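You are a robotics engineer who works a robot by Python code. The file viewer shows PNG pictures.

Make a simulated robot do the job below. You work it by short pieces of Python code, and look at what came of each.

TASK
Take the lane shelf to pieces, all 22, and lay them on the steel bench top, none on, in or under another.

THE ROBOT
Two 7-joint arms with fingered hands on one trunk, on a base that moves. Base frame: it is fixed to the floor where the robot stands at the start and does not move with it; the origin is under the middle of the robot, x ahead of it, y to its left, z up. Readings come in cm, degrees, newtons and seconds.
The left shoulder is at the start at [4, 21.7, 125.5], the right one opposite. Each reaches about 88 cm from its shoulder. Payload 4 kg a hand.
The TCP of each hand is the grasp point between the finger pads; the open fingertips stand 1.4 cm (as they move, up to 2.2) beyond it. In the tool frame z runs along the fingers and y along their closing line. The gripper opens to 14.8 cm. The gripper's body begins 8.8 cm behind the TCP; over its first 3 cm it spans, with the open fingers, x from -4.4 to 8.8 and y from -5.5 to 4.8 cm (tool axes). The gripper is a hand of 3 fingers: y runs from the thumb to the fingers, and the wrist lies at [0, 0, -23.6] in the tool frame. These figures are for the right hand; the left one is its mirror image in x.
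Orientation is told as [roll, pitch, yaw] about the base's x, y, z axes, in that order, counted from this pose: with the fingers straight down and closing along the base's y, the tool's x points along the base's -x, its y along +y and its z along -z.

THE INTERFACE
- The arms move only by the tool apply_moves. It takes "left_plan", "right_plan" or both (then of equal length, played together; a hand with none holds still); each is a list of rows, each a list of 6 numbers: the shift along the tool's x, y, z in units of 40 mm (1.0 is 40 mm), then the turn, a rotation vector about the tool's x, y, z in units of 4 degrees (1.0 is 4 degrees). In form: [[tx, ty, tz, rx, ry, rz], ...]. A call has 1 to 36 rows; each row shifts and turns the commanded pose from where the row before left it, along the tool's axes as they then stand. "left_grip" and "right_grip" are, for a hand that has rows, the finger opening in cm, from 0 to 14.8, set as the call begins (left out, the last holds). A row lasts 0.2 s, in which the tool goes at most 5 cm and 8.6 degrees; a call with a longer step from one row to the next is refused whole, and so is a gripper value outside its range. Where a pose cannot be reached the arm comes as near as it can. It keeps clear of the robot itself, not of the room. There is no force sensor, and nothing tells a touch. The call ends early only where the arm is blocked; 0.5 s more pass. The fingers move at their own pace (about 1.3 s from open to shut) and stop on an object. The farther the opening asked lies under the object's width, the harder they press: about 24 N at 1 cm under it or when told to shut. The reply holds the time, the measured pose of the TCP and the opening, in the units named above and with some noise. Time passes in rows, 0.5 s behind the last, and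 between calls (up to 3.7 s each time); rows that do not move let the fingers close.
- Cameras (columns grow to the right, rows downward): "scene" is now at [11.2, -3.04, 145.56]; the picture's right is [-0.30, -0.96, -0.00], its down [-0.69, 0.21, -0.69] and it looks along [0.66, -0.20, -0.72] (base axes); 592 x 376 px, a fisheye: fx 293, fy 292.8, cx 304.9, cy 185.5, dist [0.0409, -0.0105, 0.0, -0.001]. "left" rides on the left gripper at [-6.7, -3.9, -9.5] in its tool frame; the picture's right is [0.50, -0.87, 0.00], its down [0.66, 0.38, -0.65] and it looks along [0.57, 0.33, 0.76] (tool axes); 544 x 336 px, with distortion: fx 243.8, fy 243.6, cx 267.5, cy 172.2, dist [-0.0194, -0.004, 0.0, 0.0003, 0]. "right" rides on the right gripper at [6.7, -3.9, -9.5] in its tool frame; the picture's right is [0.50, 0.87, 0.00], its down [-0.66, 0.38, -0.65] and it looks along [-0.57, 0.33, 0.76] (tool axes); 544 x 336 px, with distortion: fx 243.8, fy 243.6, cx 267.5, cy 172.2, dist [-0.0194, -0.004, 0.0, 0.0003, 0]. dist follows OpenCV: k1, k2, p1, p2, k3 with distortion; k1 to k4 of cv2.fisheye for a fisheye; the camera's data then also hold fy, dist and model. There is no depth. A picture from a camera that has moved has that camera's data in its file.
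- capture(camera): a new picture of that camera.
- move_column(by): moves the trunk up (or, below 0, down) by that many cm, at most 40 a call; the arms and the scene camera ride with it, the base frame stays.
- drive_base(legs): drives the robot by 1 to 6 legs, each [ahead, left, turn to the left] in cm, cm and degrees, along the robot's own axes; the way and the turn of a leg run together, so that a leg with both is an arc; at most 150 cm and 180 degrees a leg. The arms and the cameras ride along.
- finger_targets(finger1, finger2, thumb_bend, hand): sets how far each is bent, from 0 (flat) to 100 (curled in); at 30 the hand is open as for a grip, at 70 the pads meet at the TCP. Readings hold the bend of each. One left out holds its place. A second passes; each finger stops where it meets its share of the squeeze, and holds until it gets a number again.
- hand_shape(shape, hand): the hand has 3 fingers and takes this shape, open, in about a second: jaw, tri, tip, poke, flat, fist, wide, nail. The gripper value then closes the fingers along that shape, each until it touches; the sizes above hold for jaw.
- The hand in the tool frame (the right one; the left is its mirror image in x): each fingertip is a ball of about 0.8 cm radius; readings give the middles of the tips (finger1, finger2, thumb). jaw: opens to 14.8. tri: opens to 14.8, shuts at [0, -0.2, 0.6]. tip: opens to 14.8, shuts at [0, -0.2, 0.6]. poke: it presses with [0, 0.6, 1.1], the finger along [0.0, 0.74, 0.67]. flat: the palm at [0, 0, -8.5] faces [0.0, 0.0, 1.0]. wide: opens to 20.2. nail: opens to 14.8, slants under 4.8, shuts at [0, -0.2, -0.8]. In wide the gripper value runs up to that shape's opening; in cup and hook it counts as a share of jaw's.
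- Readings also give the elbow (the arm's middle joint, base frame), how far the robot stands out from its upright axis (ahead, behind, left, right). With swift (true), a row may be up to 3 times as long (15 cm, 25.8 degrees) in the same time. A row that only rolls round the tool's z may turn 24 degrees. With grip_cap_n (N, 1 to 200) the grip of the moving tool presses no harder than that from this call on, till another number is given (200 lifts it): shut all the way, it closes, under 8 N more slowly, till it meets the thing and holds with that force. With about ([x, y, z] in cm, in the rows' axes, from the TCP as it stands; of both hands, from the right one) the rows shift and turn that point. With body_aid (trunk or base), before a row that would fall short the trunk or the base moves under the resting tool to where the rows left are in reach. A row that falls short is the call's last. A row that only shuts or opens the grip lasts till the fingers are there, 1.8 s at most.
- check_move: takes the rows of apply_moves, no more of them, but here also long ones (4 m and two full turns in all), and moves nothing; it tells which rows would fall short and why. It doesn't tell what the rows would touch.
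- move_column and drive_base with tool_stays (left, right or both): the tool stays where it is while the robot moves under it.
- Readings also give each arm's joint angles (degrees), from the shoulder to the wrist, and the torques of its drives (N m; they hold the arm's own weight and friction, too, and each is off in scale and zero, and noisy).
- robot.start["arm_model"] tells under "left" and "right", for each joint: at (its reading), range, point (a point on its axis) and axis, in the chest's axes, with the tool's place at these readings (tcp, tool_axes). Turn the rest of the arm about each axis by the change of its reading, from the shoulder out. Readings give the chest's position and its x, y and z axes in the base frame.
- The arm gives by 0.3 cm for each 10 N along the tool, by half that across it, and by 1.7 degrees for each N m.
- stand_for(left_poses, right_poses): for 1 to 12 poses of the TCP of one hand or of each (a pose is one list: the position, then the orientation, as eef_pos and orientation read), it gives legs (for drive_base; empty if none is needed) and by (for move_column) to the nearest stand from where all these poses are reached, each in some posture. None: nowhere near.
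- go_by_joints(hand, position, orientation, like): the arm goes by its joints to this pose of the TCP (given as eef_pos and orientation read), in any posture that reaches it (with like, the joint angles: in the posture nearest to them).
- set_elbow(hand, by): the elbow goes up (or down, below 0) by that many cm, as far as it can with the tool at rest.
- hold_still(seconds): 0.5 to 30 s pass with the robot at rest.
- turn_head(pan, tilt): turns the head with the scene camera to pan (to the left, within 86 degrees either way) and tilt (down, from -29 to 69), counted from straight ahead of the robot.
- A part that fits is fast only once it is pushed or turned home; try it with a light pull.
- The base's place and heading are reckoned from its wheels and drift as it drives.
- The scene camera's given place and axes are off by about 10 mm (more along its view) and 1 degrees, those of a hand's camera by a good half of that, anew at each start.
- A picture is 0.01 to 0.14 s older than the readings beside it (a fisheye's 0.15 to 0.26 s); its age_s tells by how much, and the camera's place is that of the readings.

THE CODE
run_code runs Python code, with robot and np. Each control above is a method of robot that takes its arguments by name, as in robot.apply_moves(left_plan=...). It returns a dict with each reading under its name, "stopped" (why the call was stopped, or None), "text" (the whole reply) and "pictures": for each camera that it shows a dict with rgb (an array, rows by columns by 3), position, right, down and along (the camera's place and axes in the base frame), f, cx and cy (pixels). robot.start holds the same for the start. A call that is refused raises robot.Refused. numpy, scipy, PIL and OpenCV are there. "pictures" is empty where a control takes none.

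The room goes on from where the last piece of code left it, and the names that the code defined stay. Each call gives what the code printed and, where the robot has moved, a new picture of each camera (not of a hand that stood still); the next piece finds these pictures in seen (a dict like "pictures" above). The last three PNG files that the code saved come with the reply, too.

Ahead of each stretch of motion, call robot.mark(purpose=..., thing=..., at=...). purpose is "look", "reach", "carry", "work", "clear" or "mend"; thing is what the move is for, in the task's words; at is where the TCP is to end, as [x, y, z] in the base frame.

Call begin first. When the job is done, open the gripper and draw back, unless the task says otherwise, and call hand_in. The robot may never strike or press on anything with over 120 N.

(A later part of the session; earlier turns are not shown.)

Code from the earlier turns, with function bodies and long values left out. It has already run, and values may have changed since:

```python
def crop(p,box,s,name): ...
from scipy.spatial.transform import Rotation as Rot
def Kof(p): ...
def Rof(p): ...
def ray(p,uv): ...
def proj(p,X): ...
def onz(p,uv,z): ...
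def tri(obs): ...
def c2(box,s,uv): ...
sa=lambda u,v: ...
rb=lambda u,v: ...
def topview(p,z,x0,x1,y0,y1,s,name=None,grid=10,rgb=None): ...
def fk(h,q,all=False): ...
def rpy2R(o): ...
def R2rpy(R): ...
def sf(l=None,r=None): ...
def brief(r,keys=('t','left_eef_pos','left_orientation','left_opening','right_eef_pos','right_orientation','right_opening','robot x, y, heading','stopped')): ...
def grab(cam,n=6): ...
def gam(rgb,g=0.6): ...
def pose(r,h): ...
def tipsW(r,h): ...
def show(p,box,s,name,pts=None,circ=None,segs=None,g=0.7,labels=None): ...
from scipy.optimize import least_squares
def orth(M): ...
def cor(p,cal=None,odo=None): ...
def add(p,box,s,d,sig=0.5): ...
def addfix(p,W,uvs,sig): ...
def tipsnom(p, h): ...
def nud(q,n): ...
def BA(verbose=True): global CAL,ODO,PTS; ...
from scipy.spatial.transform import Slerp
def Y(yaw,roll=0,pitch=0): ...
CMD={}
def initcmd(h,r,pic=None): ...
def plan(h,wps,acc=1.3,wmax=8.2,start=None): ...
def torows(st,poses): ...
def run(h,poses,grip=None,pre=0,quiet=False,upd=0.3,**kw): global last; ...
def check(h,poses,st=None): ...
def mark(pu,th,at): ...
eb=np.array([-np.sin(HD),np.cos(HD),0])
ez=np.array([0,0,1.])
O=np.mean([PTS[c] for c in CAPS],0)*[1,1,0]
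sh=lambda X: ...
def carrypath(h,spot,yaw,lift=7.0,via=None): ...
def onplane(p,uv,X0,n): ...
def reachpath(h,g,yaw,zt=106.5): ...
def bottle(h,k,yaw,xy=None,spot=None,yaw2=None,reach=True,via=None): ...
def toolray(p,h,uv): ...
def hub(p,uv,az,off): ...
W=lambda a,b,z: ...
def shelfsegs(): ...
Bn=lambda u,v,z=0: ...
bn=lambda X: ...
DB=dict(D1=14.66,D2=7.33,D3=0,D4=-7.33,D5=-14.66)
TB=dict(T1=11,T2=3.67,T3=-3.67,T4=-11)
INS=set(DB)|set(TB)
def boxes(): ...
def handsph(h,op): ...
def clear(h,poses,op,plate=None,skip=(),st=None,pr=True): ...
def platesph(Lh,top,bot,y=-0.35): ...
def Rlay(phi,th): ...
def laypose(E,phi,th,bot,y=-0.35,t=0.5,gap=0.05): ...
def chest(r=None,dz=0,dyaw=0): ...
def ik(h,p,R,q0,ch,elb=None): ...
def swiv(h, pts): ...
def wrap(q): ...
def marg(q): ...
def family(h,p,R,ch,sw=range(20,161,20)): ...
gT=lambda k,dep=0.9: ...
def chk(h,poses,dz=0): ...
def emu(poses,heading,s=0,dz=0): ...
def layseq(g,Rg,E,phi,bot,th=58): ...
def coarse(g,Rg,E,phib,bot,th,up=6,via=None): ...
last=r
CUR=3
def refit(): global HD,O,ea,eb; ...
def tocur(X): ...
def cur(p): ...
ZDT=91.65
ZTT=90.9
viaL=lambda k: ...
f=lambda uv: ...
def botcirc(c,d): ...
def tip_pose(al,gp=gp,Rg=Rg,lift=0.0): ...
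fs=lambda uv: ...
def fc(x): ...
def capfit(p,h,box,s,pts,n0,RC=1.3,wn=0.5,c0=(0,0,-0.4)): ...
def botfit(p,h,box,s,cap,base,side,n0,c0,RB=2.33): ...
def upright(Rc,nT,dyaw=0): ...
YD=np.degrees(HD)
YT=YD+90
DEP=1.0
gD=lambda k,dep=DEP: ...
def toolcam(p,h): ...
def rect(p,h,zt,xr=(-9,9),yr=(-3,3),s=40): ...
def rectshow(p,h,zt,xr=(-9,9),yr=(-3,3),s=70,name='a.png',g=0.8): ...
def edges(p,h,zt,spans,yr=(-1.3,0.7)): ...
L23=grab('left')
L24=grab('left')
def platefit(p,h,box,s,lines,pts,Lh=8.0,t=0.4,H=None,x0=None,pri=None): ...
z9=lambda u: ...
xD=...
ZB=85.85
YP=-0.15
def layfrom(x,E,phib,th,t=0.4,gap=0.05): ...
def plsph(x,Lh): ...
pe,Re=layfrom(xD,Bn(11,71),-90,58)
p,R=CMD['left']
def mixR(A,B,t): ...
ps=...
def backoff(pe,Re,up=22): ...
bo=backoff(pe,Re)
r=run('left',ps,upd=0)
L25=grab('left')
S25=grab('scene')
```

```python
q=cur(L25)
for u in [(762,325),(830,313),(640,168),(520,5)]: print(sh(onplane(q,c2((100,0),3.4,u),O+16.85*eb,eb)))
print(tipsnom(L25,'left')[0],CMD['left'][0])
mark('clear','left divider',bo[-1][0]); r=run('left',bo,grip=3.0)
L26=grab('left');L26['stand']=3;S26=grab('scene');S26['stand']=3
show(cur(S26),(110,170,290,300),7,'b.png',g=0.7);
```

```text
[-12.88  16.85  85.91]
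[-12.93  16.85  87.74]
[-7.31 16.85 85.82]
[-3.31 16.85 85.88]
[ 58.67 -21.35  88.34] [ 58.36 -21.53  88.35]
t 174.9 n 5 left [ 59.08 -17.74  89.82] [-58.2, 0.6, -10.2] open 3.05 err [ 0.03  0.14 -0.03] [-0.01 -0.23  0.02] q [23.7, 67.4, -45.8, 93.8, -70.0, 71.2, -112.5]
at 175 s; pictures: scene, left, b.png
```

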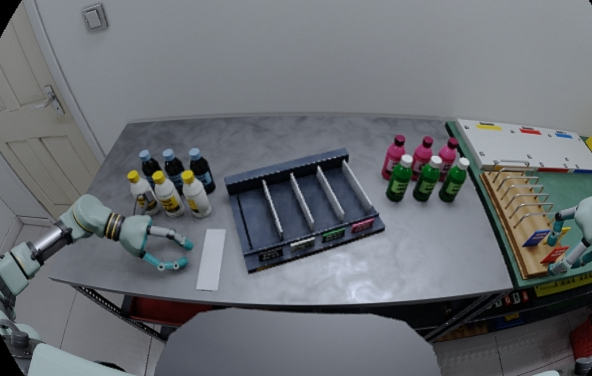

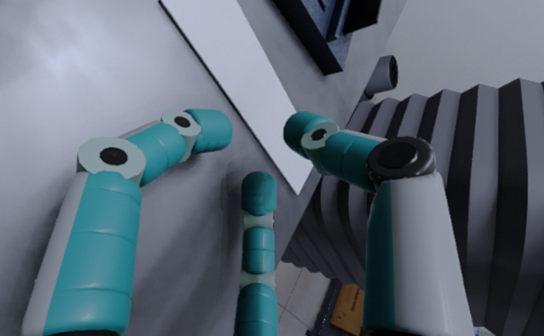

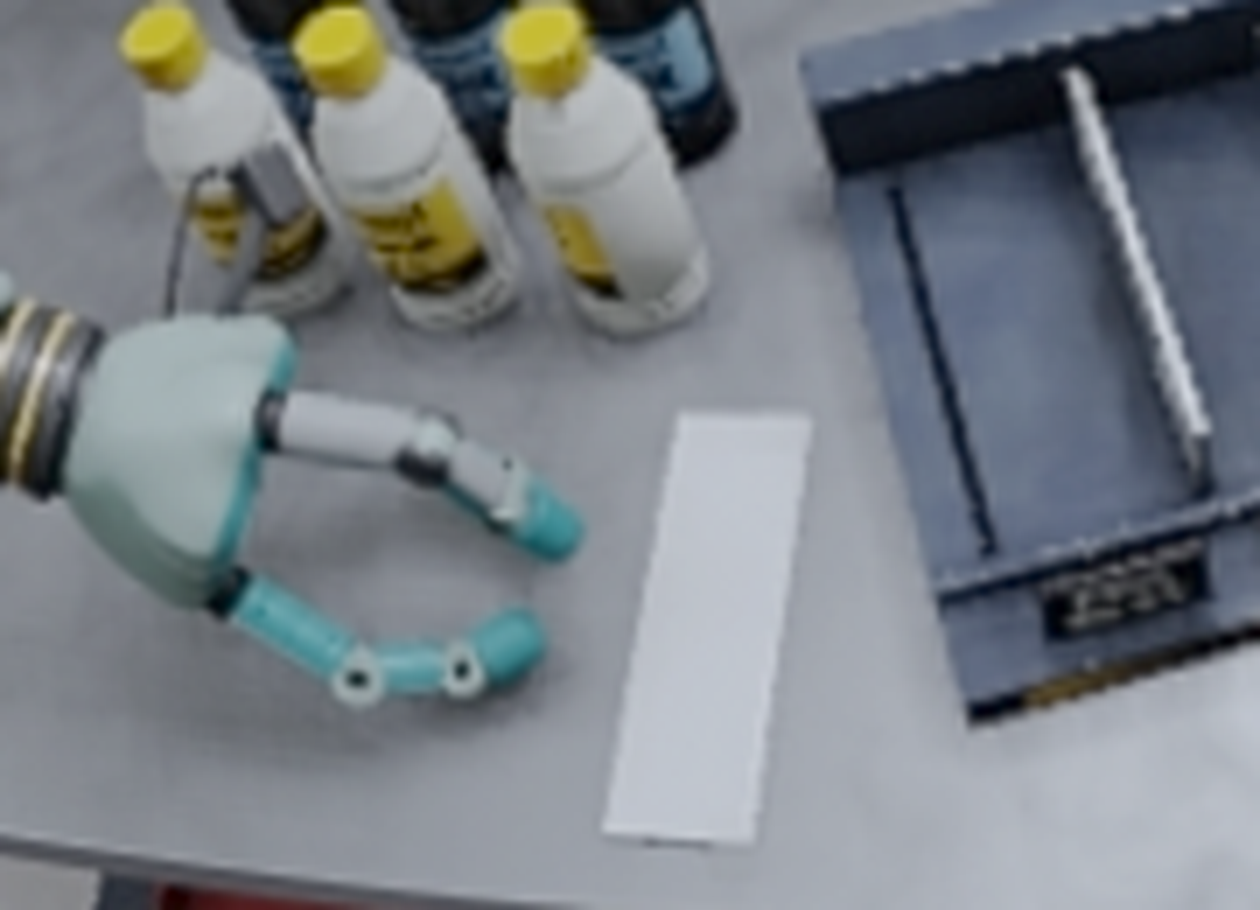

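```python
q=cur(S26); print([bn(onz(q,c2((110,170),7,u),ZB+0.4)) for u in [(680,412),(812,416),(754,842),(603,832)]])
DN=dict(D1='left divider',D2='second divider',D3='middle divider',D4='fourth divider',D5='right divider')
xN=np.array([0,-0.1,-0.45,0,0,0,4.9])
def gDy(k,yaw): 
    R=Y(yaw); return W(0.04,DB[k],ZDT-DEP+0.55)-R[:,1]*YP,R
def to_div(h,k,yaw,via,go=True):
    g,Rg=gDy(k,yaw); p,R=CMD[h]
    w=[(v,mixR(R,Rg,t),4,4.5) for v,t in via]+[(g+[0,0,7],Rg,3,4.5),(g+[0,0,3.8],Rg,0,3)]
    ps=plan(h,w); clear(h,ps+[(g,Rg)],4.8,skip=(k,)); o=chk(h,ps+[(g,Rg)]); print(len(ps),o); assert o.startswith('every')
    if not go: return
    mark('reach',DN[k],g); run(h,ps,grip=4.8)
    pic=grab(h,3);pic['stand']=CUR; zt=CMD[h][0][2]-ZDT
    e=edges(pic,h,zt,[(-3.5,-2),(-1,1),(2,3.5)] if h=='left' else [(-3.5,-2),(-1,1),(2,3.5)],yr=(-0.9,0.6)); print(e.round(2).tolist())
    return pic,zt,e
def pinch(h,k,e,zg,lim=0.45):
    y=np.median(e[:,1:].mean(1)); w=e[:,2]-e[:,1]; assert abs(y-YP)<lim and np.ptp(e[:,1:].mean(1))<0.15 and (abs(w-0.42)<0.14).all()
    p,R=CMD[h]; g=p+R[:,1]*(y-YP); g[2]=zg
    run(h,plan(h,[(g,R,0,2)]),upd=0,quiet=True)
    r=run(h,[],grip=0,pre=1,grip_cap_n=20,upd=0); print(r[h+'_fingertips']); assert 0.3<r[h+'_opening']<1.6
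    INS.discard(k)
def lay(h,name,x,Lh,E,phib,th,lift,via,nxt=(),go=True,skip=()):
    pe,Re=layfrom(x,E,phib,th); p,R=CMD[h]
    w=[(p+[0,0,2.0],R,0,1.2),(p+[0,0,lift],R,min(2.2,lift-2.3),3)]+[(v,mixR(R,Re,t),4,4.5) for v,t in via]+[(pe+[0,0,1.6],Re,1.0,3.5),(pe,Re,0,0.7)]
    ps=plan(h,w,acc=1.0); clear(h,ps,0.3,plsph(x,Lh),skip=(('plate','tray'),)+tuple(skip)); bo=backoff(pe,Re); clear(h,bo,3.0,st=(pe,Re))
    o=chk(h,(ps+bo[-1:]+list(nxt))[:36]); print(len(ps),o); assert o.startswith('every')
    if not go: return
    mark('carry',name,pe); r=run(h,ps,upd=0); print(r[h+'_fingertips'],r[h+'_elbow'])
    return bo
pic,zt,e=to_div('left','D2',YD,[(Bn(11,76,95.5),0.3)]); rectshow(pic,'left',zt)
pinch('left','D2',e,ZDT-DEP+0.55)
nx=[(Bn(11,80,96),Rlay(-95,35)),(gDy('D3',YD)[0]+[0,0,6],Y(YD)),gDy('D3',YD)]
lay('left',DN['D2'],xN,8,Bn(11,78.5),-90,58,5.5,[(Bn(12,67,96.5),0.4)],nx,go=False)
```

```text
[array([18.91, 75.22]), array([18.92, 70.31]), array([ 3.05, 69.78]), array([ 2.99, 74.81])]
  clear: hand-bench 1.6@0, hand-D3 1.7@12, hand-tray 2.0@12, hand-y2 2.9@0, hand-y3 2.9@5, hand-wall 4.0@12
12 every row is in reach
t 178.0 n 12 left [ 66.68 -39.45  94.87] [-0.3, 0.1, 7.4] open 4.8 err [-0.09  0.02 -0.13] [-0.31  0.06 -0.4 ] q [76.9, 23.4, -82.6, 91.2, -138.7, 112.3, -38.3]  
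[[-2.75, -0.2, 0.22], [0.0, -0.2, 0.2], [2.75, -0.22, 0.18]]
t 181.5 n 1 left [ 66.87 -39.4   91.25] [-0.4, 0.1, 7.4] open 0.3 err [ 0.15 -0.08  0.05] [-0.32  0.03 -0.28] q [72.6, 23.1, -82.5, 89.4, -141.2, 109.3, -38.4]  
[[-0.38, 0.39, 0.6], [0.6, 0.39, 0.47], [0.09, -0.96, 0.48]]
Traceback (most recent call last):
  File "code61", line 31, in <module>
    pinch('left','D2',e,ZDT-DEP+0.55)
    ~~~~~^^^^^^^^^^^^^^^^^^^^^^^^^^^^
  File "code61", line 20, in pinch
    r=run(h,[],grip=0,pre=1,grip_cap_n=20,upd=0); print(r[h+'_fingertips']); assert 0.3<r[h+'_opening']<1.6
                                                                                    ^^^^^^^^^^^^^^^^^^^^^^^
AssertionError
at 182 s; pictures: scene, left, a.png
```

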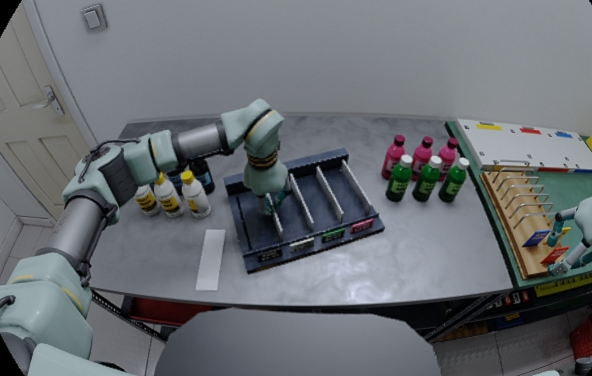

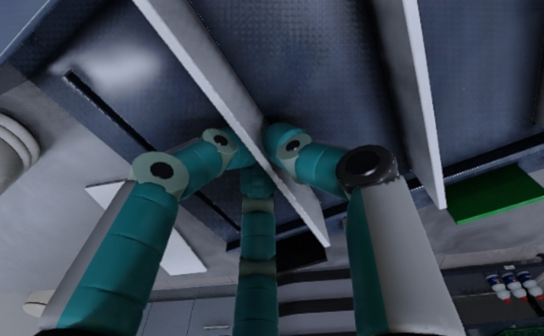

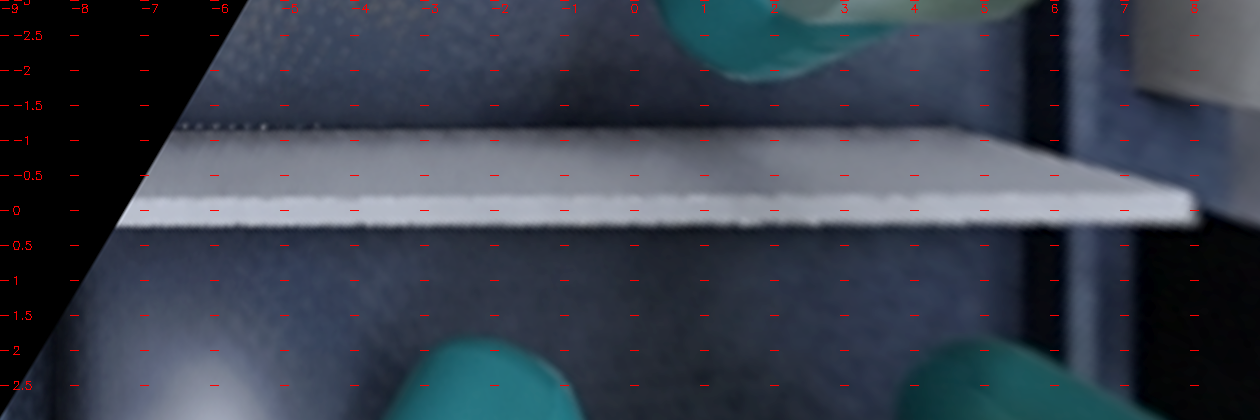

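```python
def pinch(h,k,e,zg,lim=0.45):
    y=np.median(e[:,1:].mean(1)); w=e[:,2]-e[:,1]; assert abs(y-YP)<lim and np.ptp(e[:,1:].mean(1))<0.15 and (abs(w-0.42)<0.14).all()
    p,R=CMD[h]; g=p+R[:,1]*(y-YP); g[2]=zg
    run(h,plan(h,[(g,R,0,2)]),upd=0,quiet=True)
    r=run(h,[],grip=0,pre=1,grip_cap_n=20,upd=0); print(r[h+'_fingertips']); assert 0.1<r[h+'_opening']<1.6
    INS.discard(k)
INS.discard('D2')
nx=[(Bn(11,80,96),Rlay(-95,35)),(gDy('D3',YD)[0]+[0,0,6],Y(YD)),gDy('D3',YD)]
lay('left',DN['D2'],xN,8,Bn(11,78.5),-90,58,5.5,[(Bn(12,67,96.5),0.4)],nx,go=False)
```

```text
clear: plate-bench 0.2@15, hand-bench 0.9@15, plate-rail 1.1@0, plate-wall 1.2@0, plate-T1 1.6@5, hand-tray 2.2@0
  clear: hand-bench 0.3@0, hand-y1 2.6@3, hand-y2 3.4@0, hand-y3 8.7@0, hand-b1 9.9@3, hand-b2 10.3@0
16 every row is in reach
at 182 s; pictures: scene
```

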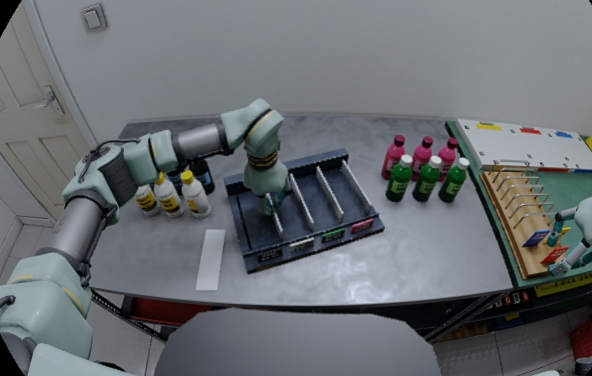

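```python
bo=lay('left',DN['D2'],xN,8,Bn(11,78.6),-90,58,5.5,[(Bn(12,67,96.5),0.4)],nx)
La=grab('left',3);La['stand']=3; show(cur(La),(100,0,480,260),2.5,'a.png',g=0.7)
assert last['left_opening']>0.1
mark('clear',DN['D2'],bo[-1][0]); r=run('left',bo,grip=3.0)
Sb=grab('scene');Sb['stand']=3; show(cur(Sb),(90,170,290,300),6,'b.png',g=0.7);
```

```text
clear: plate-bench 0.2@15, hand-bench 0.9@15, plate-rail 1.1@0, plate-wall 1.2@0, plate-T1 1.6@5, hand-tray 2.2@0
  clear: hand-bench 0.3@0, hand-y1 2.6@3, hand-y2 3.5@0, hand-y3 8.8@0, hand-b1 9.9@3, hand-b2 10.3@0
16 every row is in reach
t 185.7 n 16 left [ 59.86 -13.95  88.41] [-57.8, -0.1, -11.6] open 0.26 err [-0.04  0.12  0.07] [ 0.18 -0.14  0.2 ] q [24.7, 67.7, -47.5, 85.3, -69.0, 78.4, -123.6]  
[[-0.38, 0.39, 0.6], [0.6, 0.39, 0.47], [-0.05, -0.95, 0.55]] [39.88, 14.78, 112.15]
t 188.1 n 5 left [ 60.52 -10.45  89.84] [-57.8, -0.1, -11.6] open 3.07 err [-0.14 -0.01 -0.  ] [ 0.18 -0.14  0.2 ] q [26.0, 69.9, -47.3, 80.6, -68.6, 85.2, -129.4]
at 188 s; pictures: scene, left, a.png, b.png
```

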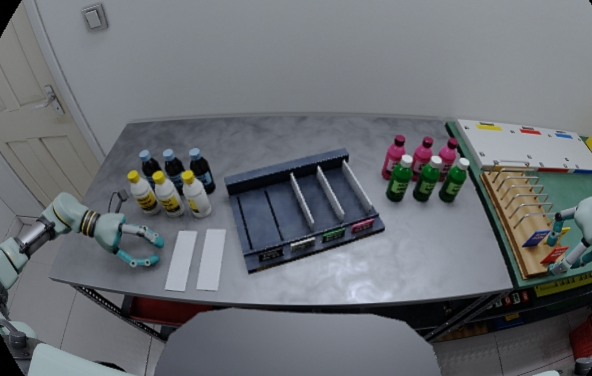

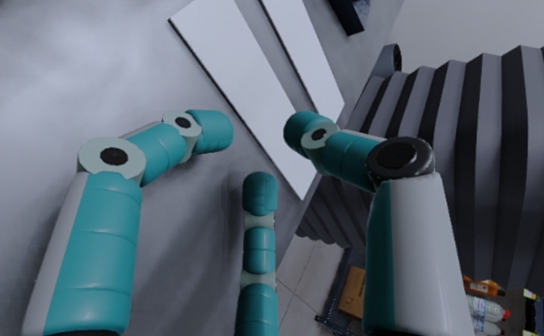

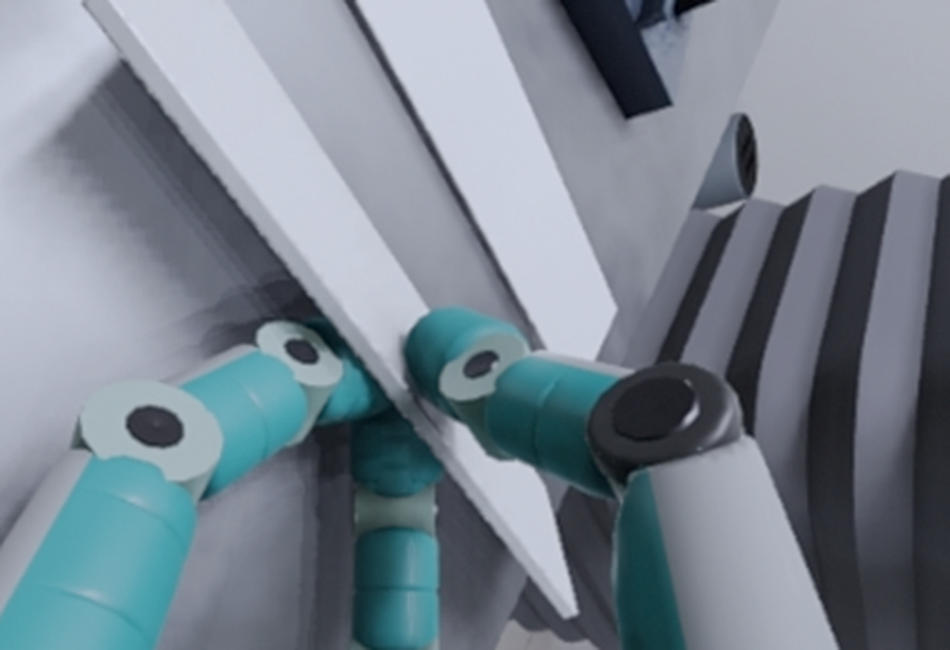

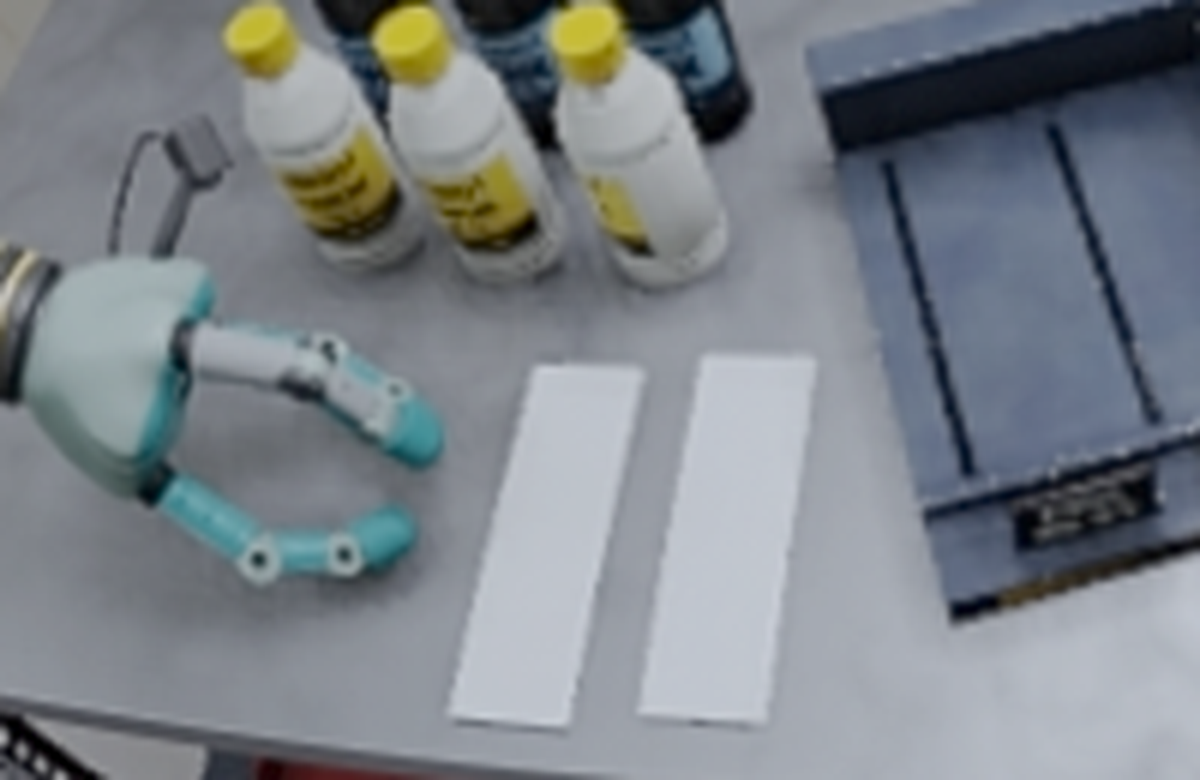

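```python
pic,zt,e=to_div('left','D3',YD,[(Bn(10.5,79,96),0.3)]); rectshow(pic,'left',zt)
pinch('left','D3',e,ZDT-DEP+0.55)
gTy=lambda k,yaw,dep=0.8:(W(-11.45,TB[k],ZTT-dep+0.55)-Y(yaw)[:,1]*YP,Y(yaw))
nx=[(Bn(9,80,97),Rlay(-70,30)),(gTy('T1',YT)[0]+[0,0,6],Y(YT)),gTy('T1',YT)]
lay('left',DN['D3'],xN,8,Bn(11,86.3),-90,58,5.7,[(Bn(12,66,96.8),0.35),(Bn(10.5,81,94),0.8)],nx,go=False)
```

```text
clear: hand-bench 1.6@0, hand-D4 1.7@13, hand-tray 2.0@13, hand-y3 2.8@5, hand-y1 2.9@0, hand-wall 4.0@13
13 every row is in reach
t 192.1 n 13 left [ 67.67 -46.84  95.01] [0.0, 0.0, 7.7] open 4.83 err [-0.1  -0.1   0.01] [ 0.   0.  -0.1] q [77.9, 11.4, -82.4, 77.0, -139.8, 112.7, -40.6]  
[[-2.75, -0.34, 0.06], [0.0, -0.34, 0.06], [2.75, -0.34, 0.06]]
t 195.6 n 1 left [ 67.78 -46.56  91.32] [0.0, 0.0, 7.8] open 0.61 err [0.04 0.2  0.12] [0.   0.   0.03] q [74.4, 11.0, -83.2, 75.1, -140.8, 108.9, -39.9]  
[[-0.54, 0.46, 0.45], [0.59, 0.34, 0.45], [0.07, -1.12, 0.47]]
  clear: plate-bench 0.2@17, hand-bench 0.9@17, plate-rail 1.1@0, plate-wall 1.2@0, plate-T1 1.8@5, plate-T2 1.9@5
  clear: hand-bench 0.3@0, hand-y1 3.7@0, hand-y2 9.1@0, hand-b1 10.5@0, hand-y3 13.8@0, hand-b2 14.0@0
18 every row is in reach
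at 196 s; pictures: scene, left, a.png
```

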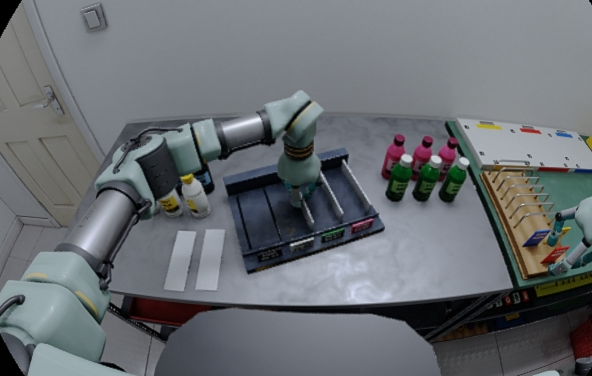

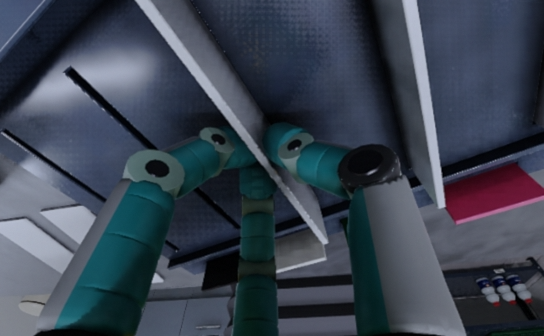

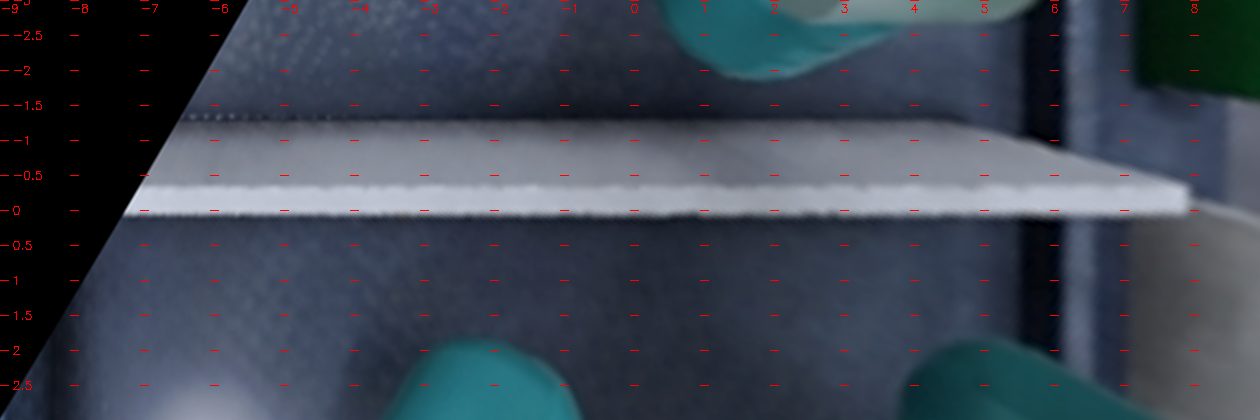

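```python
bo=lay('left',DN['D3'],xN,8,Bn(11,86.3),-90,58,5.7,[(Bn(12,66,96.8),0.35),(Bn(10.5,81,94),0.8)],nx)
La=grab('left',3);La['stand']=3; show(cur(La),(100,0,480,260),2.5,'a.png',g=0.7)
assert last['left_opening']>0.1
mark('clear',DN['D3'],bo[-1][0]); r=run('left',bo,grip=3.0)
Sb=grab('scene');Sb['stand']=3; topview(cur(Sb),ZB+0.4,35,95,-70,25,13,'b.png',rgb=gam(Sb['rgb'],0.8),grid=10);
```

```text
clear: plate-bench 0.2@17, hand-bench 0.9@17, plate-rail 1.1@0, plate-wall 1.2@0, plate-T1 1.8@5, plate-T2 1.9@5
  clear: hand-bench 0.3@0, hand-y1 3.7@0, hand-y2 9.1@0, hand-b1 10.5@0, hand-y3 13.8@0, hand-b2 14.0@0
18 every row is in reach
t 200.5 n 18 left [61.69 -6.49 88.45] [-57.8, 0.1, -11.9] open 0.65 err [0.21 0.04 0.11] [ 0.22  0.06 -0.1 ] q [29.4, 68.7, -51.3, 69.6, -70.1, 93.9, -140.1]  
[[-0.54, 0.46, 0.45], [0.54, 0.34, 0.43], [0.01, -1.01, 0.52]] [40.18, 14.65, 113.18]
t 202.8 n 5 left [62.32 -2.91 89.85] [-57.9, 0.1, -11.9] open 3.1 err [ 0.09 -0.01  0.01] [ 0.12  0.08 -0.1 ] q [32.7, 69.5, -52.6, 62.5, -72.9, 102.8, -147.0]
at 203 s; pictures: scene, left, a.png, b.png
```

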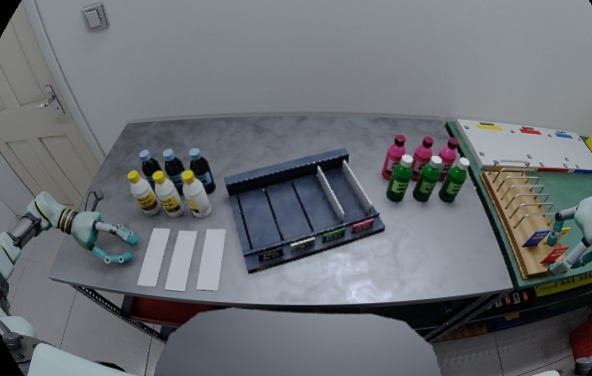

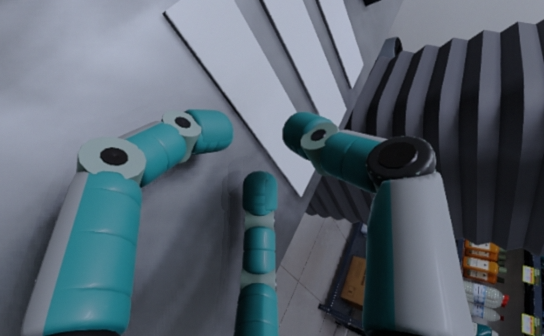

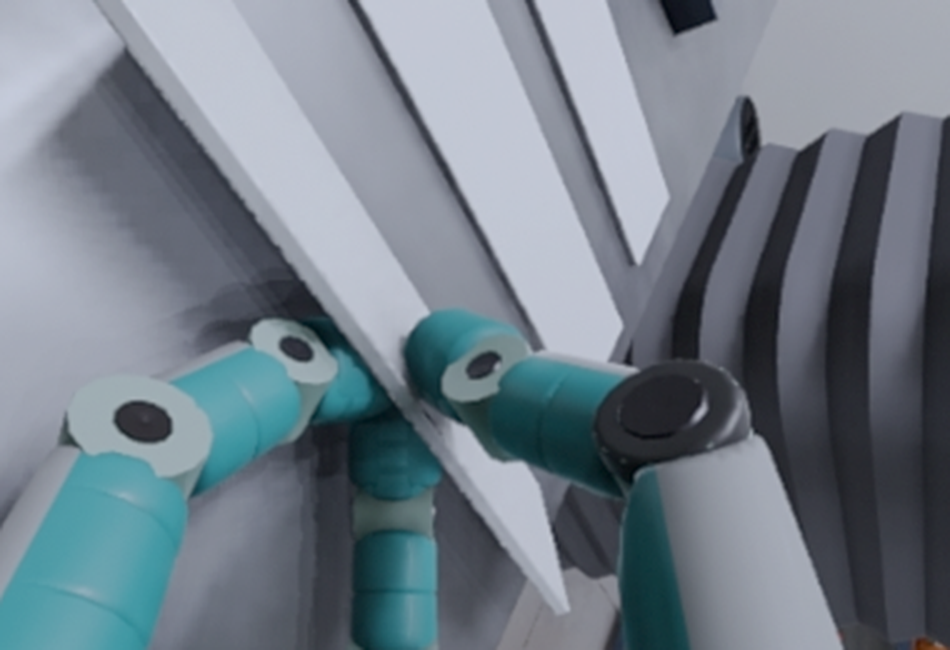

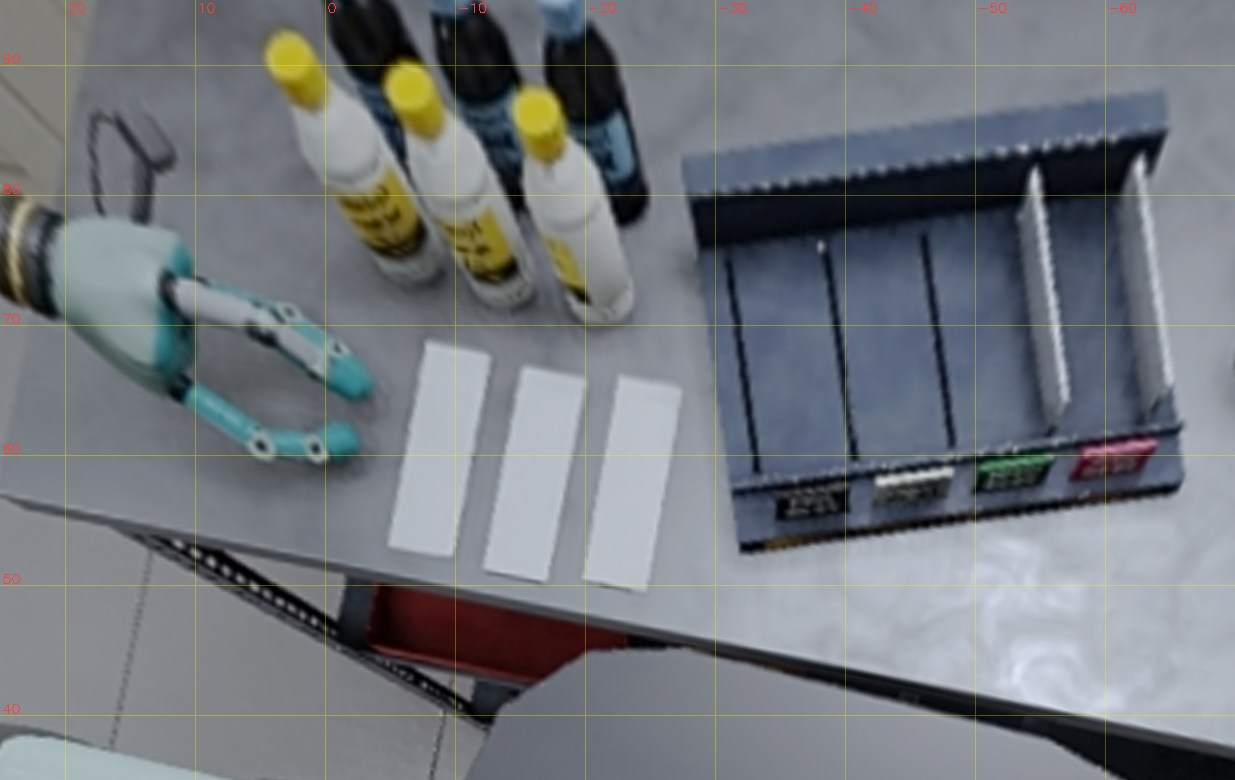

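```python
TN=dict(T1='black price tag',T2='white price tag',T3='green price tag',T4='pink price tag')
def to_tag(h,k,yaw,via,go=True,nxt=()):
    g,Rg=gTy(k,yaw); p,R=CMD[h]
    w=[(v,mixR(R,Rg,t),4,4.5) for v,t in via]+[(g+[0,0,6],Rg,3,4.5),(g+[0,0,3.2],Rg,0,3)]
    ps=plan(h,w); clear(h,ps+[(g,Rg)],4.2,skip=(k,)); o=chk(h,ps+[(g,Rg)]+list(nxt)); print(len(ps),o); assert o.startswith('every')
    if not go: return
    mark('reach',TN[k],g); run(h,ps,grip=4.2)
    pic=grab(h,4);pic['stand']=CUR; zt=CMD[h][0][2]-ZTT
    return pic,zt
xT=np.array([0,-0.1,-0.25,0,0,0,4.1]); YTL=YT-180
pe,Re=layfrom(xT,Bn(15.5,94),-72,54)
nx=[(gTy('T1',YTL)[0]+[0,0,4.5],Y(YTL)),(Bn(11,80,95),mixR(Y(YTL),Re,0.6)),(pe,Re),backoff(pe,Re)[-1]]
pic,zt=to_tag('left','T1',YTL,[(Bn(10,82,95),0.25)],nxt=nx)
rectshow(pic,'left',zt,xr=(-5,5),yr=(-2.5,3.5),s=110,g=0.5); print(zt)
```

```text
clear: hand-rail 0.1@15, hand-T2 1.3@15, hand-tray 1.4@15, hand-bench 1.7@0, hand-y1 4.2@2, hand-y3 5.0@6
15 every row is in reach
t 207.2 n 15 left [ 55.1  -37.39  93.93] [0.1, -0.1, -82.4] open 4.25 err [0.04 0.14 0.08] [-0.09 -0.11 -0.2 ] q [74.4, 27.6, -86.0, 117.9, -141.8, 114.3, -106.6]  
2.9740000000000038
at 207 s; pictures: scene, left, a.png
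```

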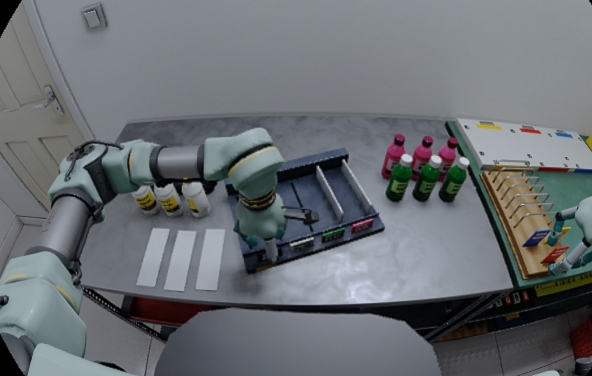

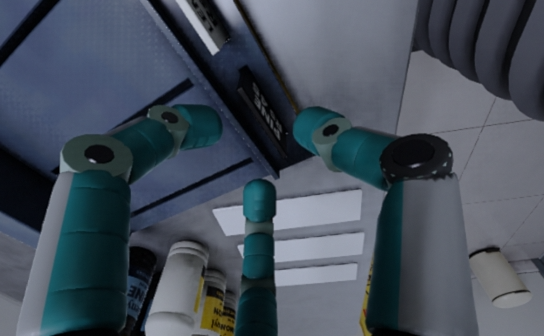

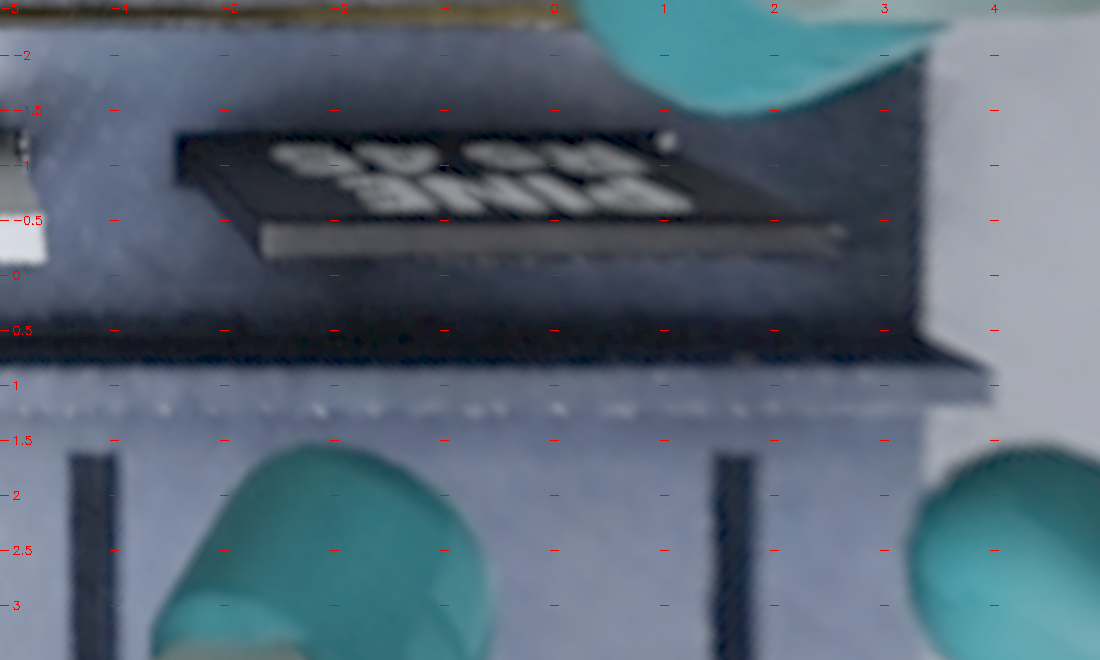

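```python
e=np.array([[-2,-0.5,-0.12],[0,-0.5,-0.12],[2,-0.5,-0.12]])
pinch('left','T1',e,ZTT-0.8+0.55)
Lp=grab('left',3);Lp['stand']=3; show(cur(Lp),(160,30,400,240),4,'a.png',g=0.55)
xT[6]=4.15
nx=[(Bn(9,78,96),Rlay(-130,25)),(gTy('T2',YTL)[0]+[0,0,6],Y(YTL)),gTy('T2',YTL)]
bo=lay('left',TN['T1'],xT,2.67,Bn(15.5,94),-72,54,4.5,[(Bn(10.5,78,95),0.55)],nx)
La=grab('left',3);La['stand']=3; show(cur(La),(160,30,400,240),4,'b.png',g=0.55)
```

```text
t 210.3 n 1 left [ 54.97 -37.47  90.77] [0.1, -0.1, -82.4] open 0.58 err [0.06 0.04 0.12] [-0.06 -0.08 -0.14] q [71.2, 27.4, -88.1, 116.4, -144.3, 111.1, -105.7]  
[[-0.69, 0.51, 0.55], [0.6, 0.49, 0.42], [0.0, -1.11, 0.61]]
  clear: plate-bench 0.2@20, hand-bench 0.8@20, hand-rail 0.9@0, hand-tray 1.7@0, plate-rail 1.7@2, hand-T2 2.0@0
  clear: hand-bench 0.3@0, hand-y1 6.7@0, hand-y2 10.7@0, hand-b1 13.5@0, hand-b2 16.6@0, hand-y3 16.7@0
21 every row is in reach
t 215.8 n 21 left [66.47 -0.54 88.24] [-54.3, -0.3, 6.3] open 0.54 err [ 0.11 -0.06 -0.03] [-0.27 -0.33  0.1 ] q [22.9, 71.2, -42.8, 64.4, -64.1, 83.8, -130.8]  
[[-0.5, 0.46, 0.33], [0.39, 0.52, 0.38], [-0.04, -1.01, 0.5]] [38.92, 16.08, 113.92]
at 216 s; pictures: scene, left, a.png, b.png
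```

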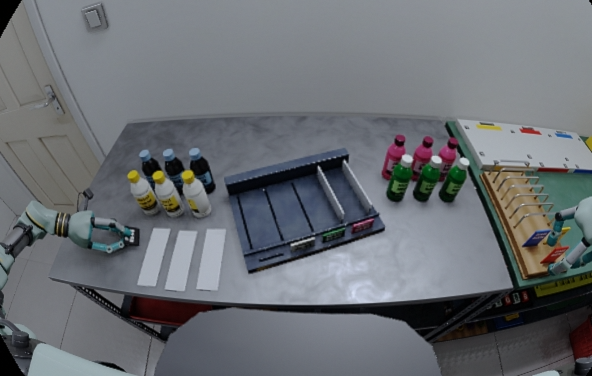

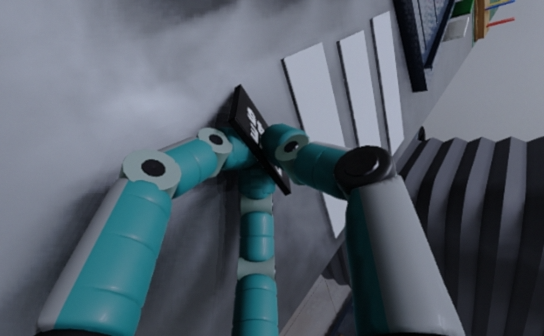

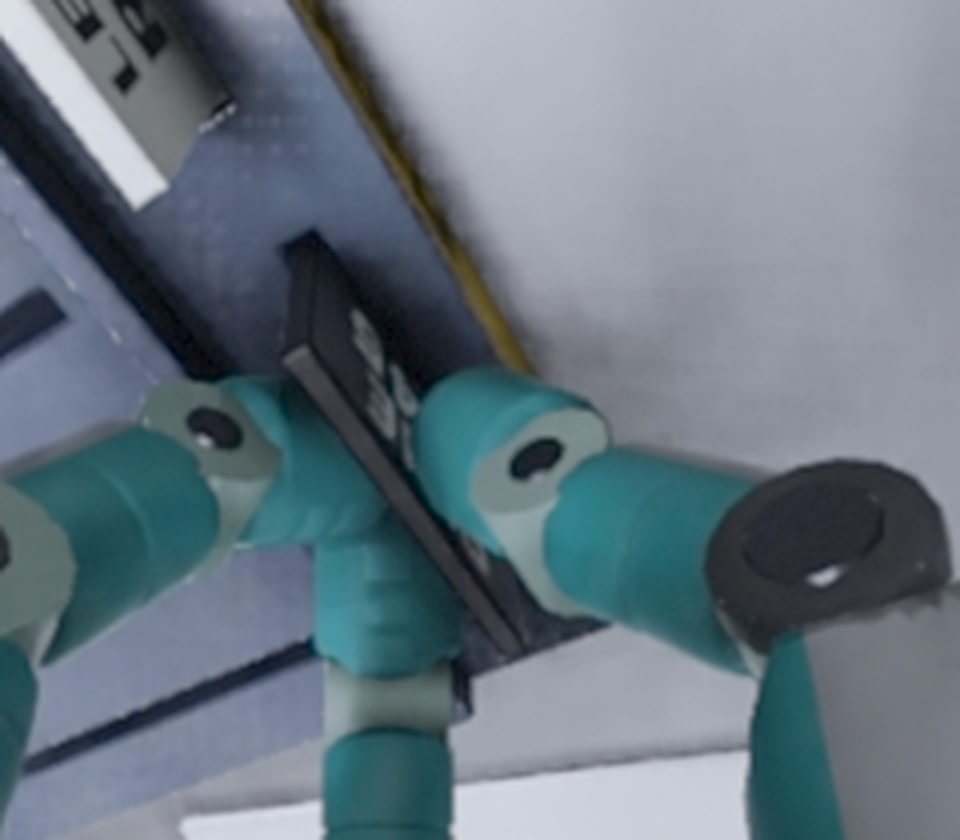

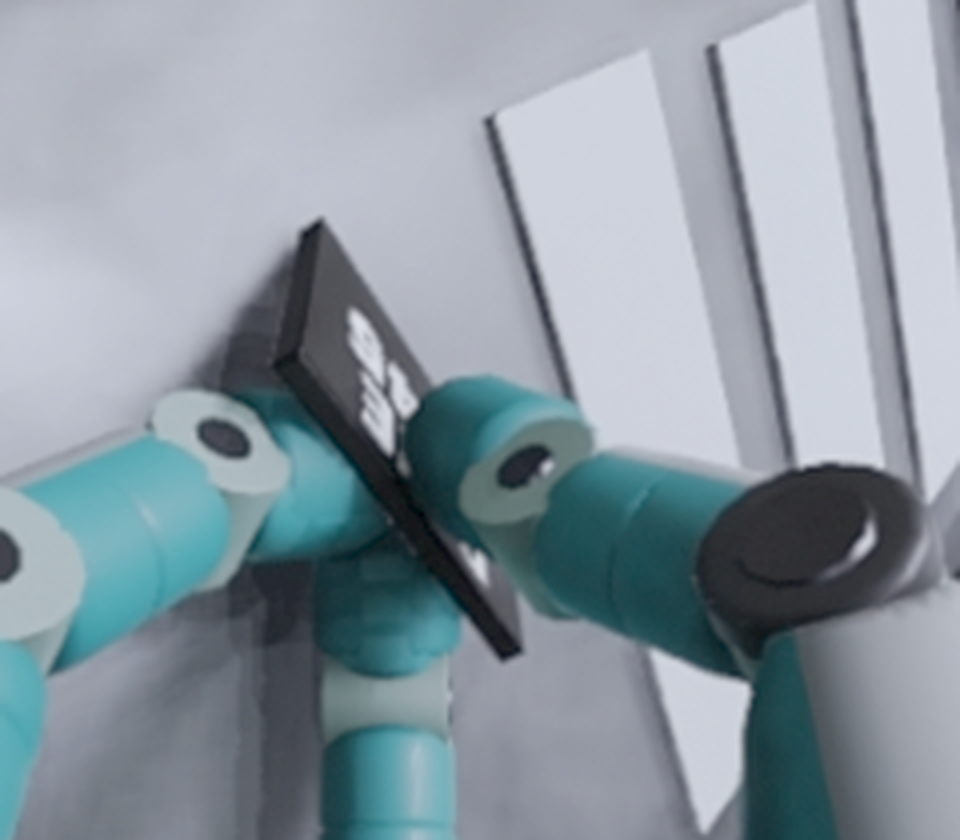

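```python
mark('clear',TN['T1'],bo[-1][0]); r=run('left',bo,grip=3.0)
Sb=grab('scene');Sb['stand']=3; show(cur(Sb),(70,190,220,300),7,'b.png',g=0.7)
pe,Re=layfrom(xT,Bn(7,94.3),-80,54)
nx=[(gTy('T2',YTL)[0]+[0,0,4.5],Y(YTL)),(Bn(9,80,95),mixR(Y(YTL),Re,0.6)),(pe,Re),backoff(pe,Re)[-1]]
pic,zt=to_tag('left','T2',YTL,[(Bn(11,85,95),0.25)],nxt=nx)
rectshow(pic,'left',zt,xr=(-5,5),yr=(-2.5,3.5),s=110,g=0.8); e=edges(pic,'left',zt,[(-2.2,-1),(-.6,.6),(1,2.2)],yr=(-0.9,0.6)); print(zt,e)
```

```text
t 218.2 n 5 left [65.97  3.05 89.75] [-54.0, 0.3, 6.4] open 3.07 err [ 0.01 -0.16 -0.02] [-0.03  0.3   0.2 ] q [24.6, 72.8, -43.6, 58.5, -65.7, 91.9, -136.6]  
  clear: hand-rail 0.1@17, hand-T3 1.3@17, hand-tray 1.4@17, hand-bench 1.6@0, hand-y3 4.2@7, hand-y2 4.8@6
17 every row is in reach
t 222.7 n 17 left [ 56.08 -44.67  93.96] [0.2, -0.2, -82.0] open 4.28 err [0.03 0.12 0.11] [-0.17 -0.23  0.2 ] q [76.8, 16.4, -87.6, 105.8, -139.6, 112.3, -105.9]  
2.9830000001531403 [[-1.6  -0.52 -0.1 ]
 [ 0.   -0.5  -0.1 ]
 [ 1.6  -0.48 -0.1 ]]
at 223 s; pictures: scene, left, b.png, a.png
```

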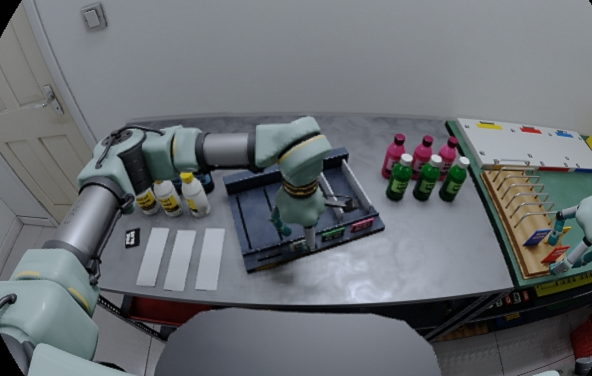

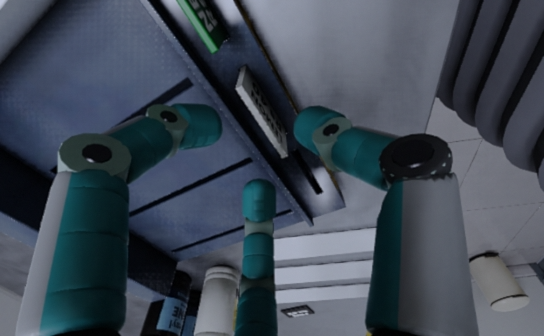

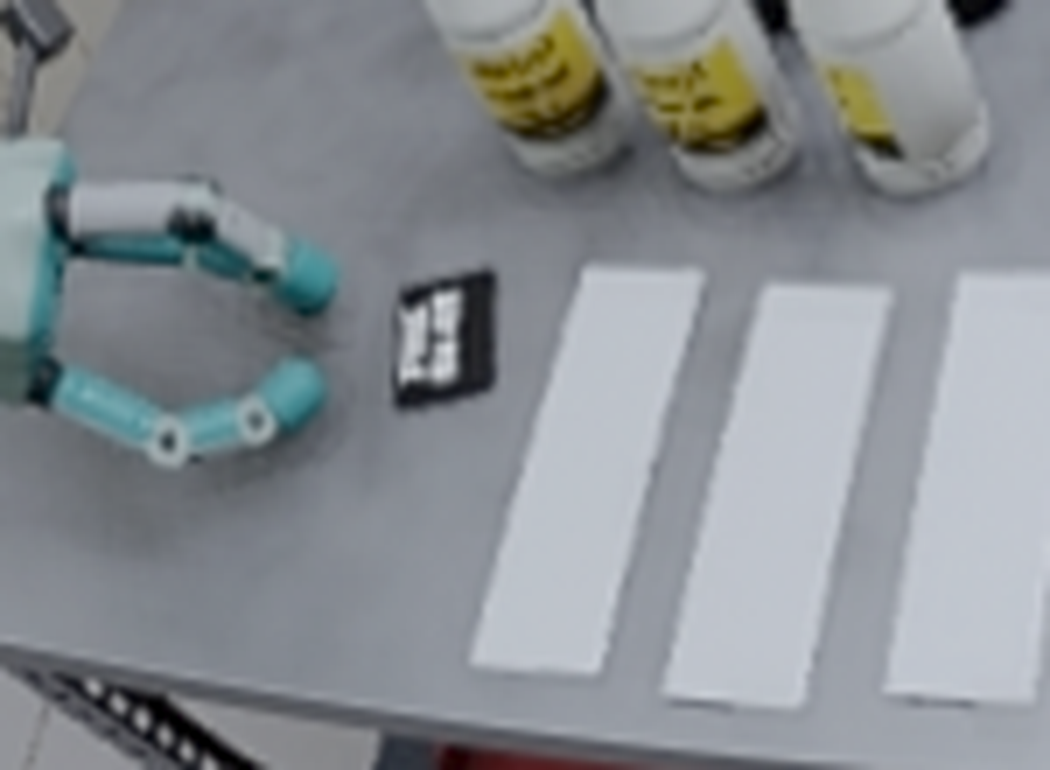

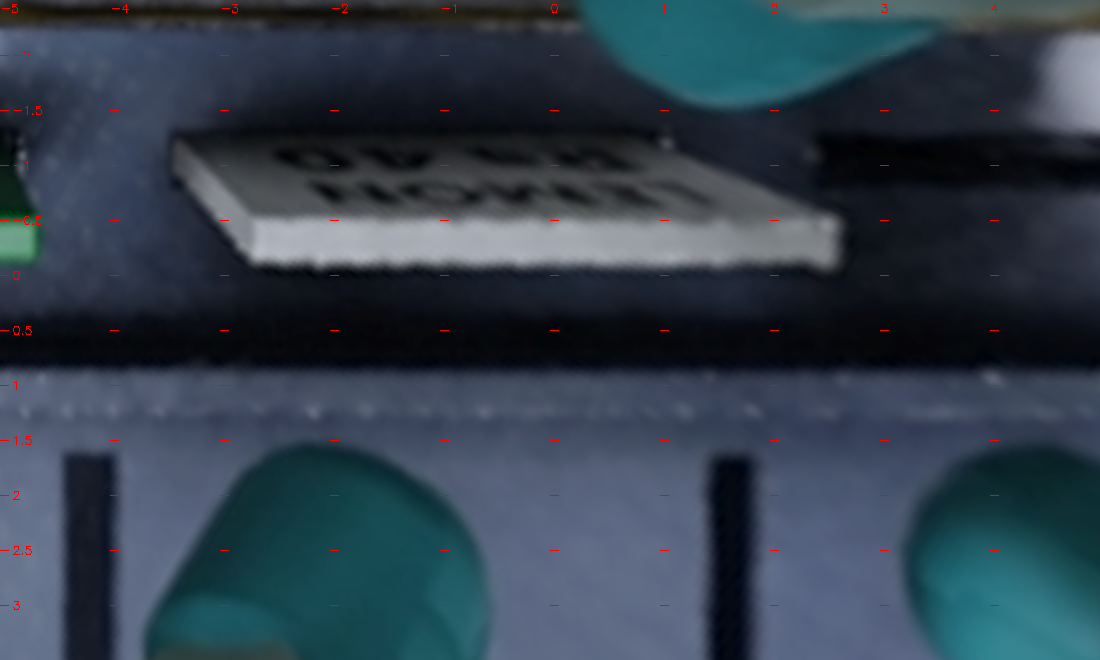

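```python
pinch('left','T2',e,ZTT-0.8+0.55)
nx=[(Bn(9,78,96),Rlay(-130,25)),(gTy('T4',YTL)[0]+[0,0,6],Y(YTL)),gTy('T4',YTL)]
bo=lay('left',TN['T2'],xT,2.67,Bn(7,94.5),-80,54,4.5,[(Bn(9,76,95),0.55)],nx)
La=grab('left',3);La['stand']=3; show(cur(La),(160,30,400,240),3,'a.png',g=0.7)
assert last['left_opening']>0.1
mark('clear',TN['T2'],bo[-1][0]); r=run('left',bo,grip=3.0)
Sb=grab('scene');Sb['stand']=3; show(cur(Sb),(70,190,220,300),7,'b.png',g=0.7);
```

```text
t 226.0 n 1 left [ 55.88 -44.74  90.79] [0.2, -0.2, -82.0] open 0.55 err [-0.03  0.03  0.14] [-0.12 -0.16  0.14] q [73.7, 16.1, -89.5, 104.3, -141.6, 109.1, -105.0]  
[[-0.49, 0.39, 0.46], [0.79, 0.44, 0.32], [0.06, -1.1, 0.62]]
  clear: plate-bench 0.2@20, hand-bench 0.8@20, hand-rail 0.9@0, hand-tray 1.6@0, plate-rail 1.7@0, hand-T3 2.1@0
  clear: hand-bench 0.3@0, hand-y1 13.2@0, hand-y2 17.7@0, hand-b1 19.1@0, hand-y3 22.2@0, hand-b2 23.6@0
21 every row is in reach
t 231.6 n 21 left [58.57  1.84 88.33] [-53.8, 0.0, -1.6] open 0.57 err [-0.    0.07  0.06] [ 0.2  -0.01  0.2 ] q [16.5, 80.4, -50.5, 71.8, -54.1, 83.9, -144.0]  
[[-0.49, 0.39, 0.46], [0.6, 0.41, 0.41], [-0.07, -1.05, 0.53]] [36.09, 18.02, 118.15]
t 233.9 n 5 left [58.82  5.42 89.9 ] [-53.8, 0.0, -1.6] open 2.9 err [ 0.13 -0.05  0.13] [ 0.2  -0.01  0.2 ] q [18.1, 81.0, -50.4, 64.7, -57.3, 93.2, -149.9]
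at 234 s; pictures: scene, left, a.png, b.png
```

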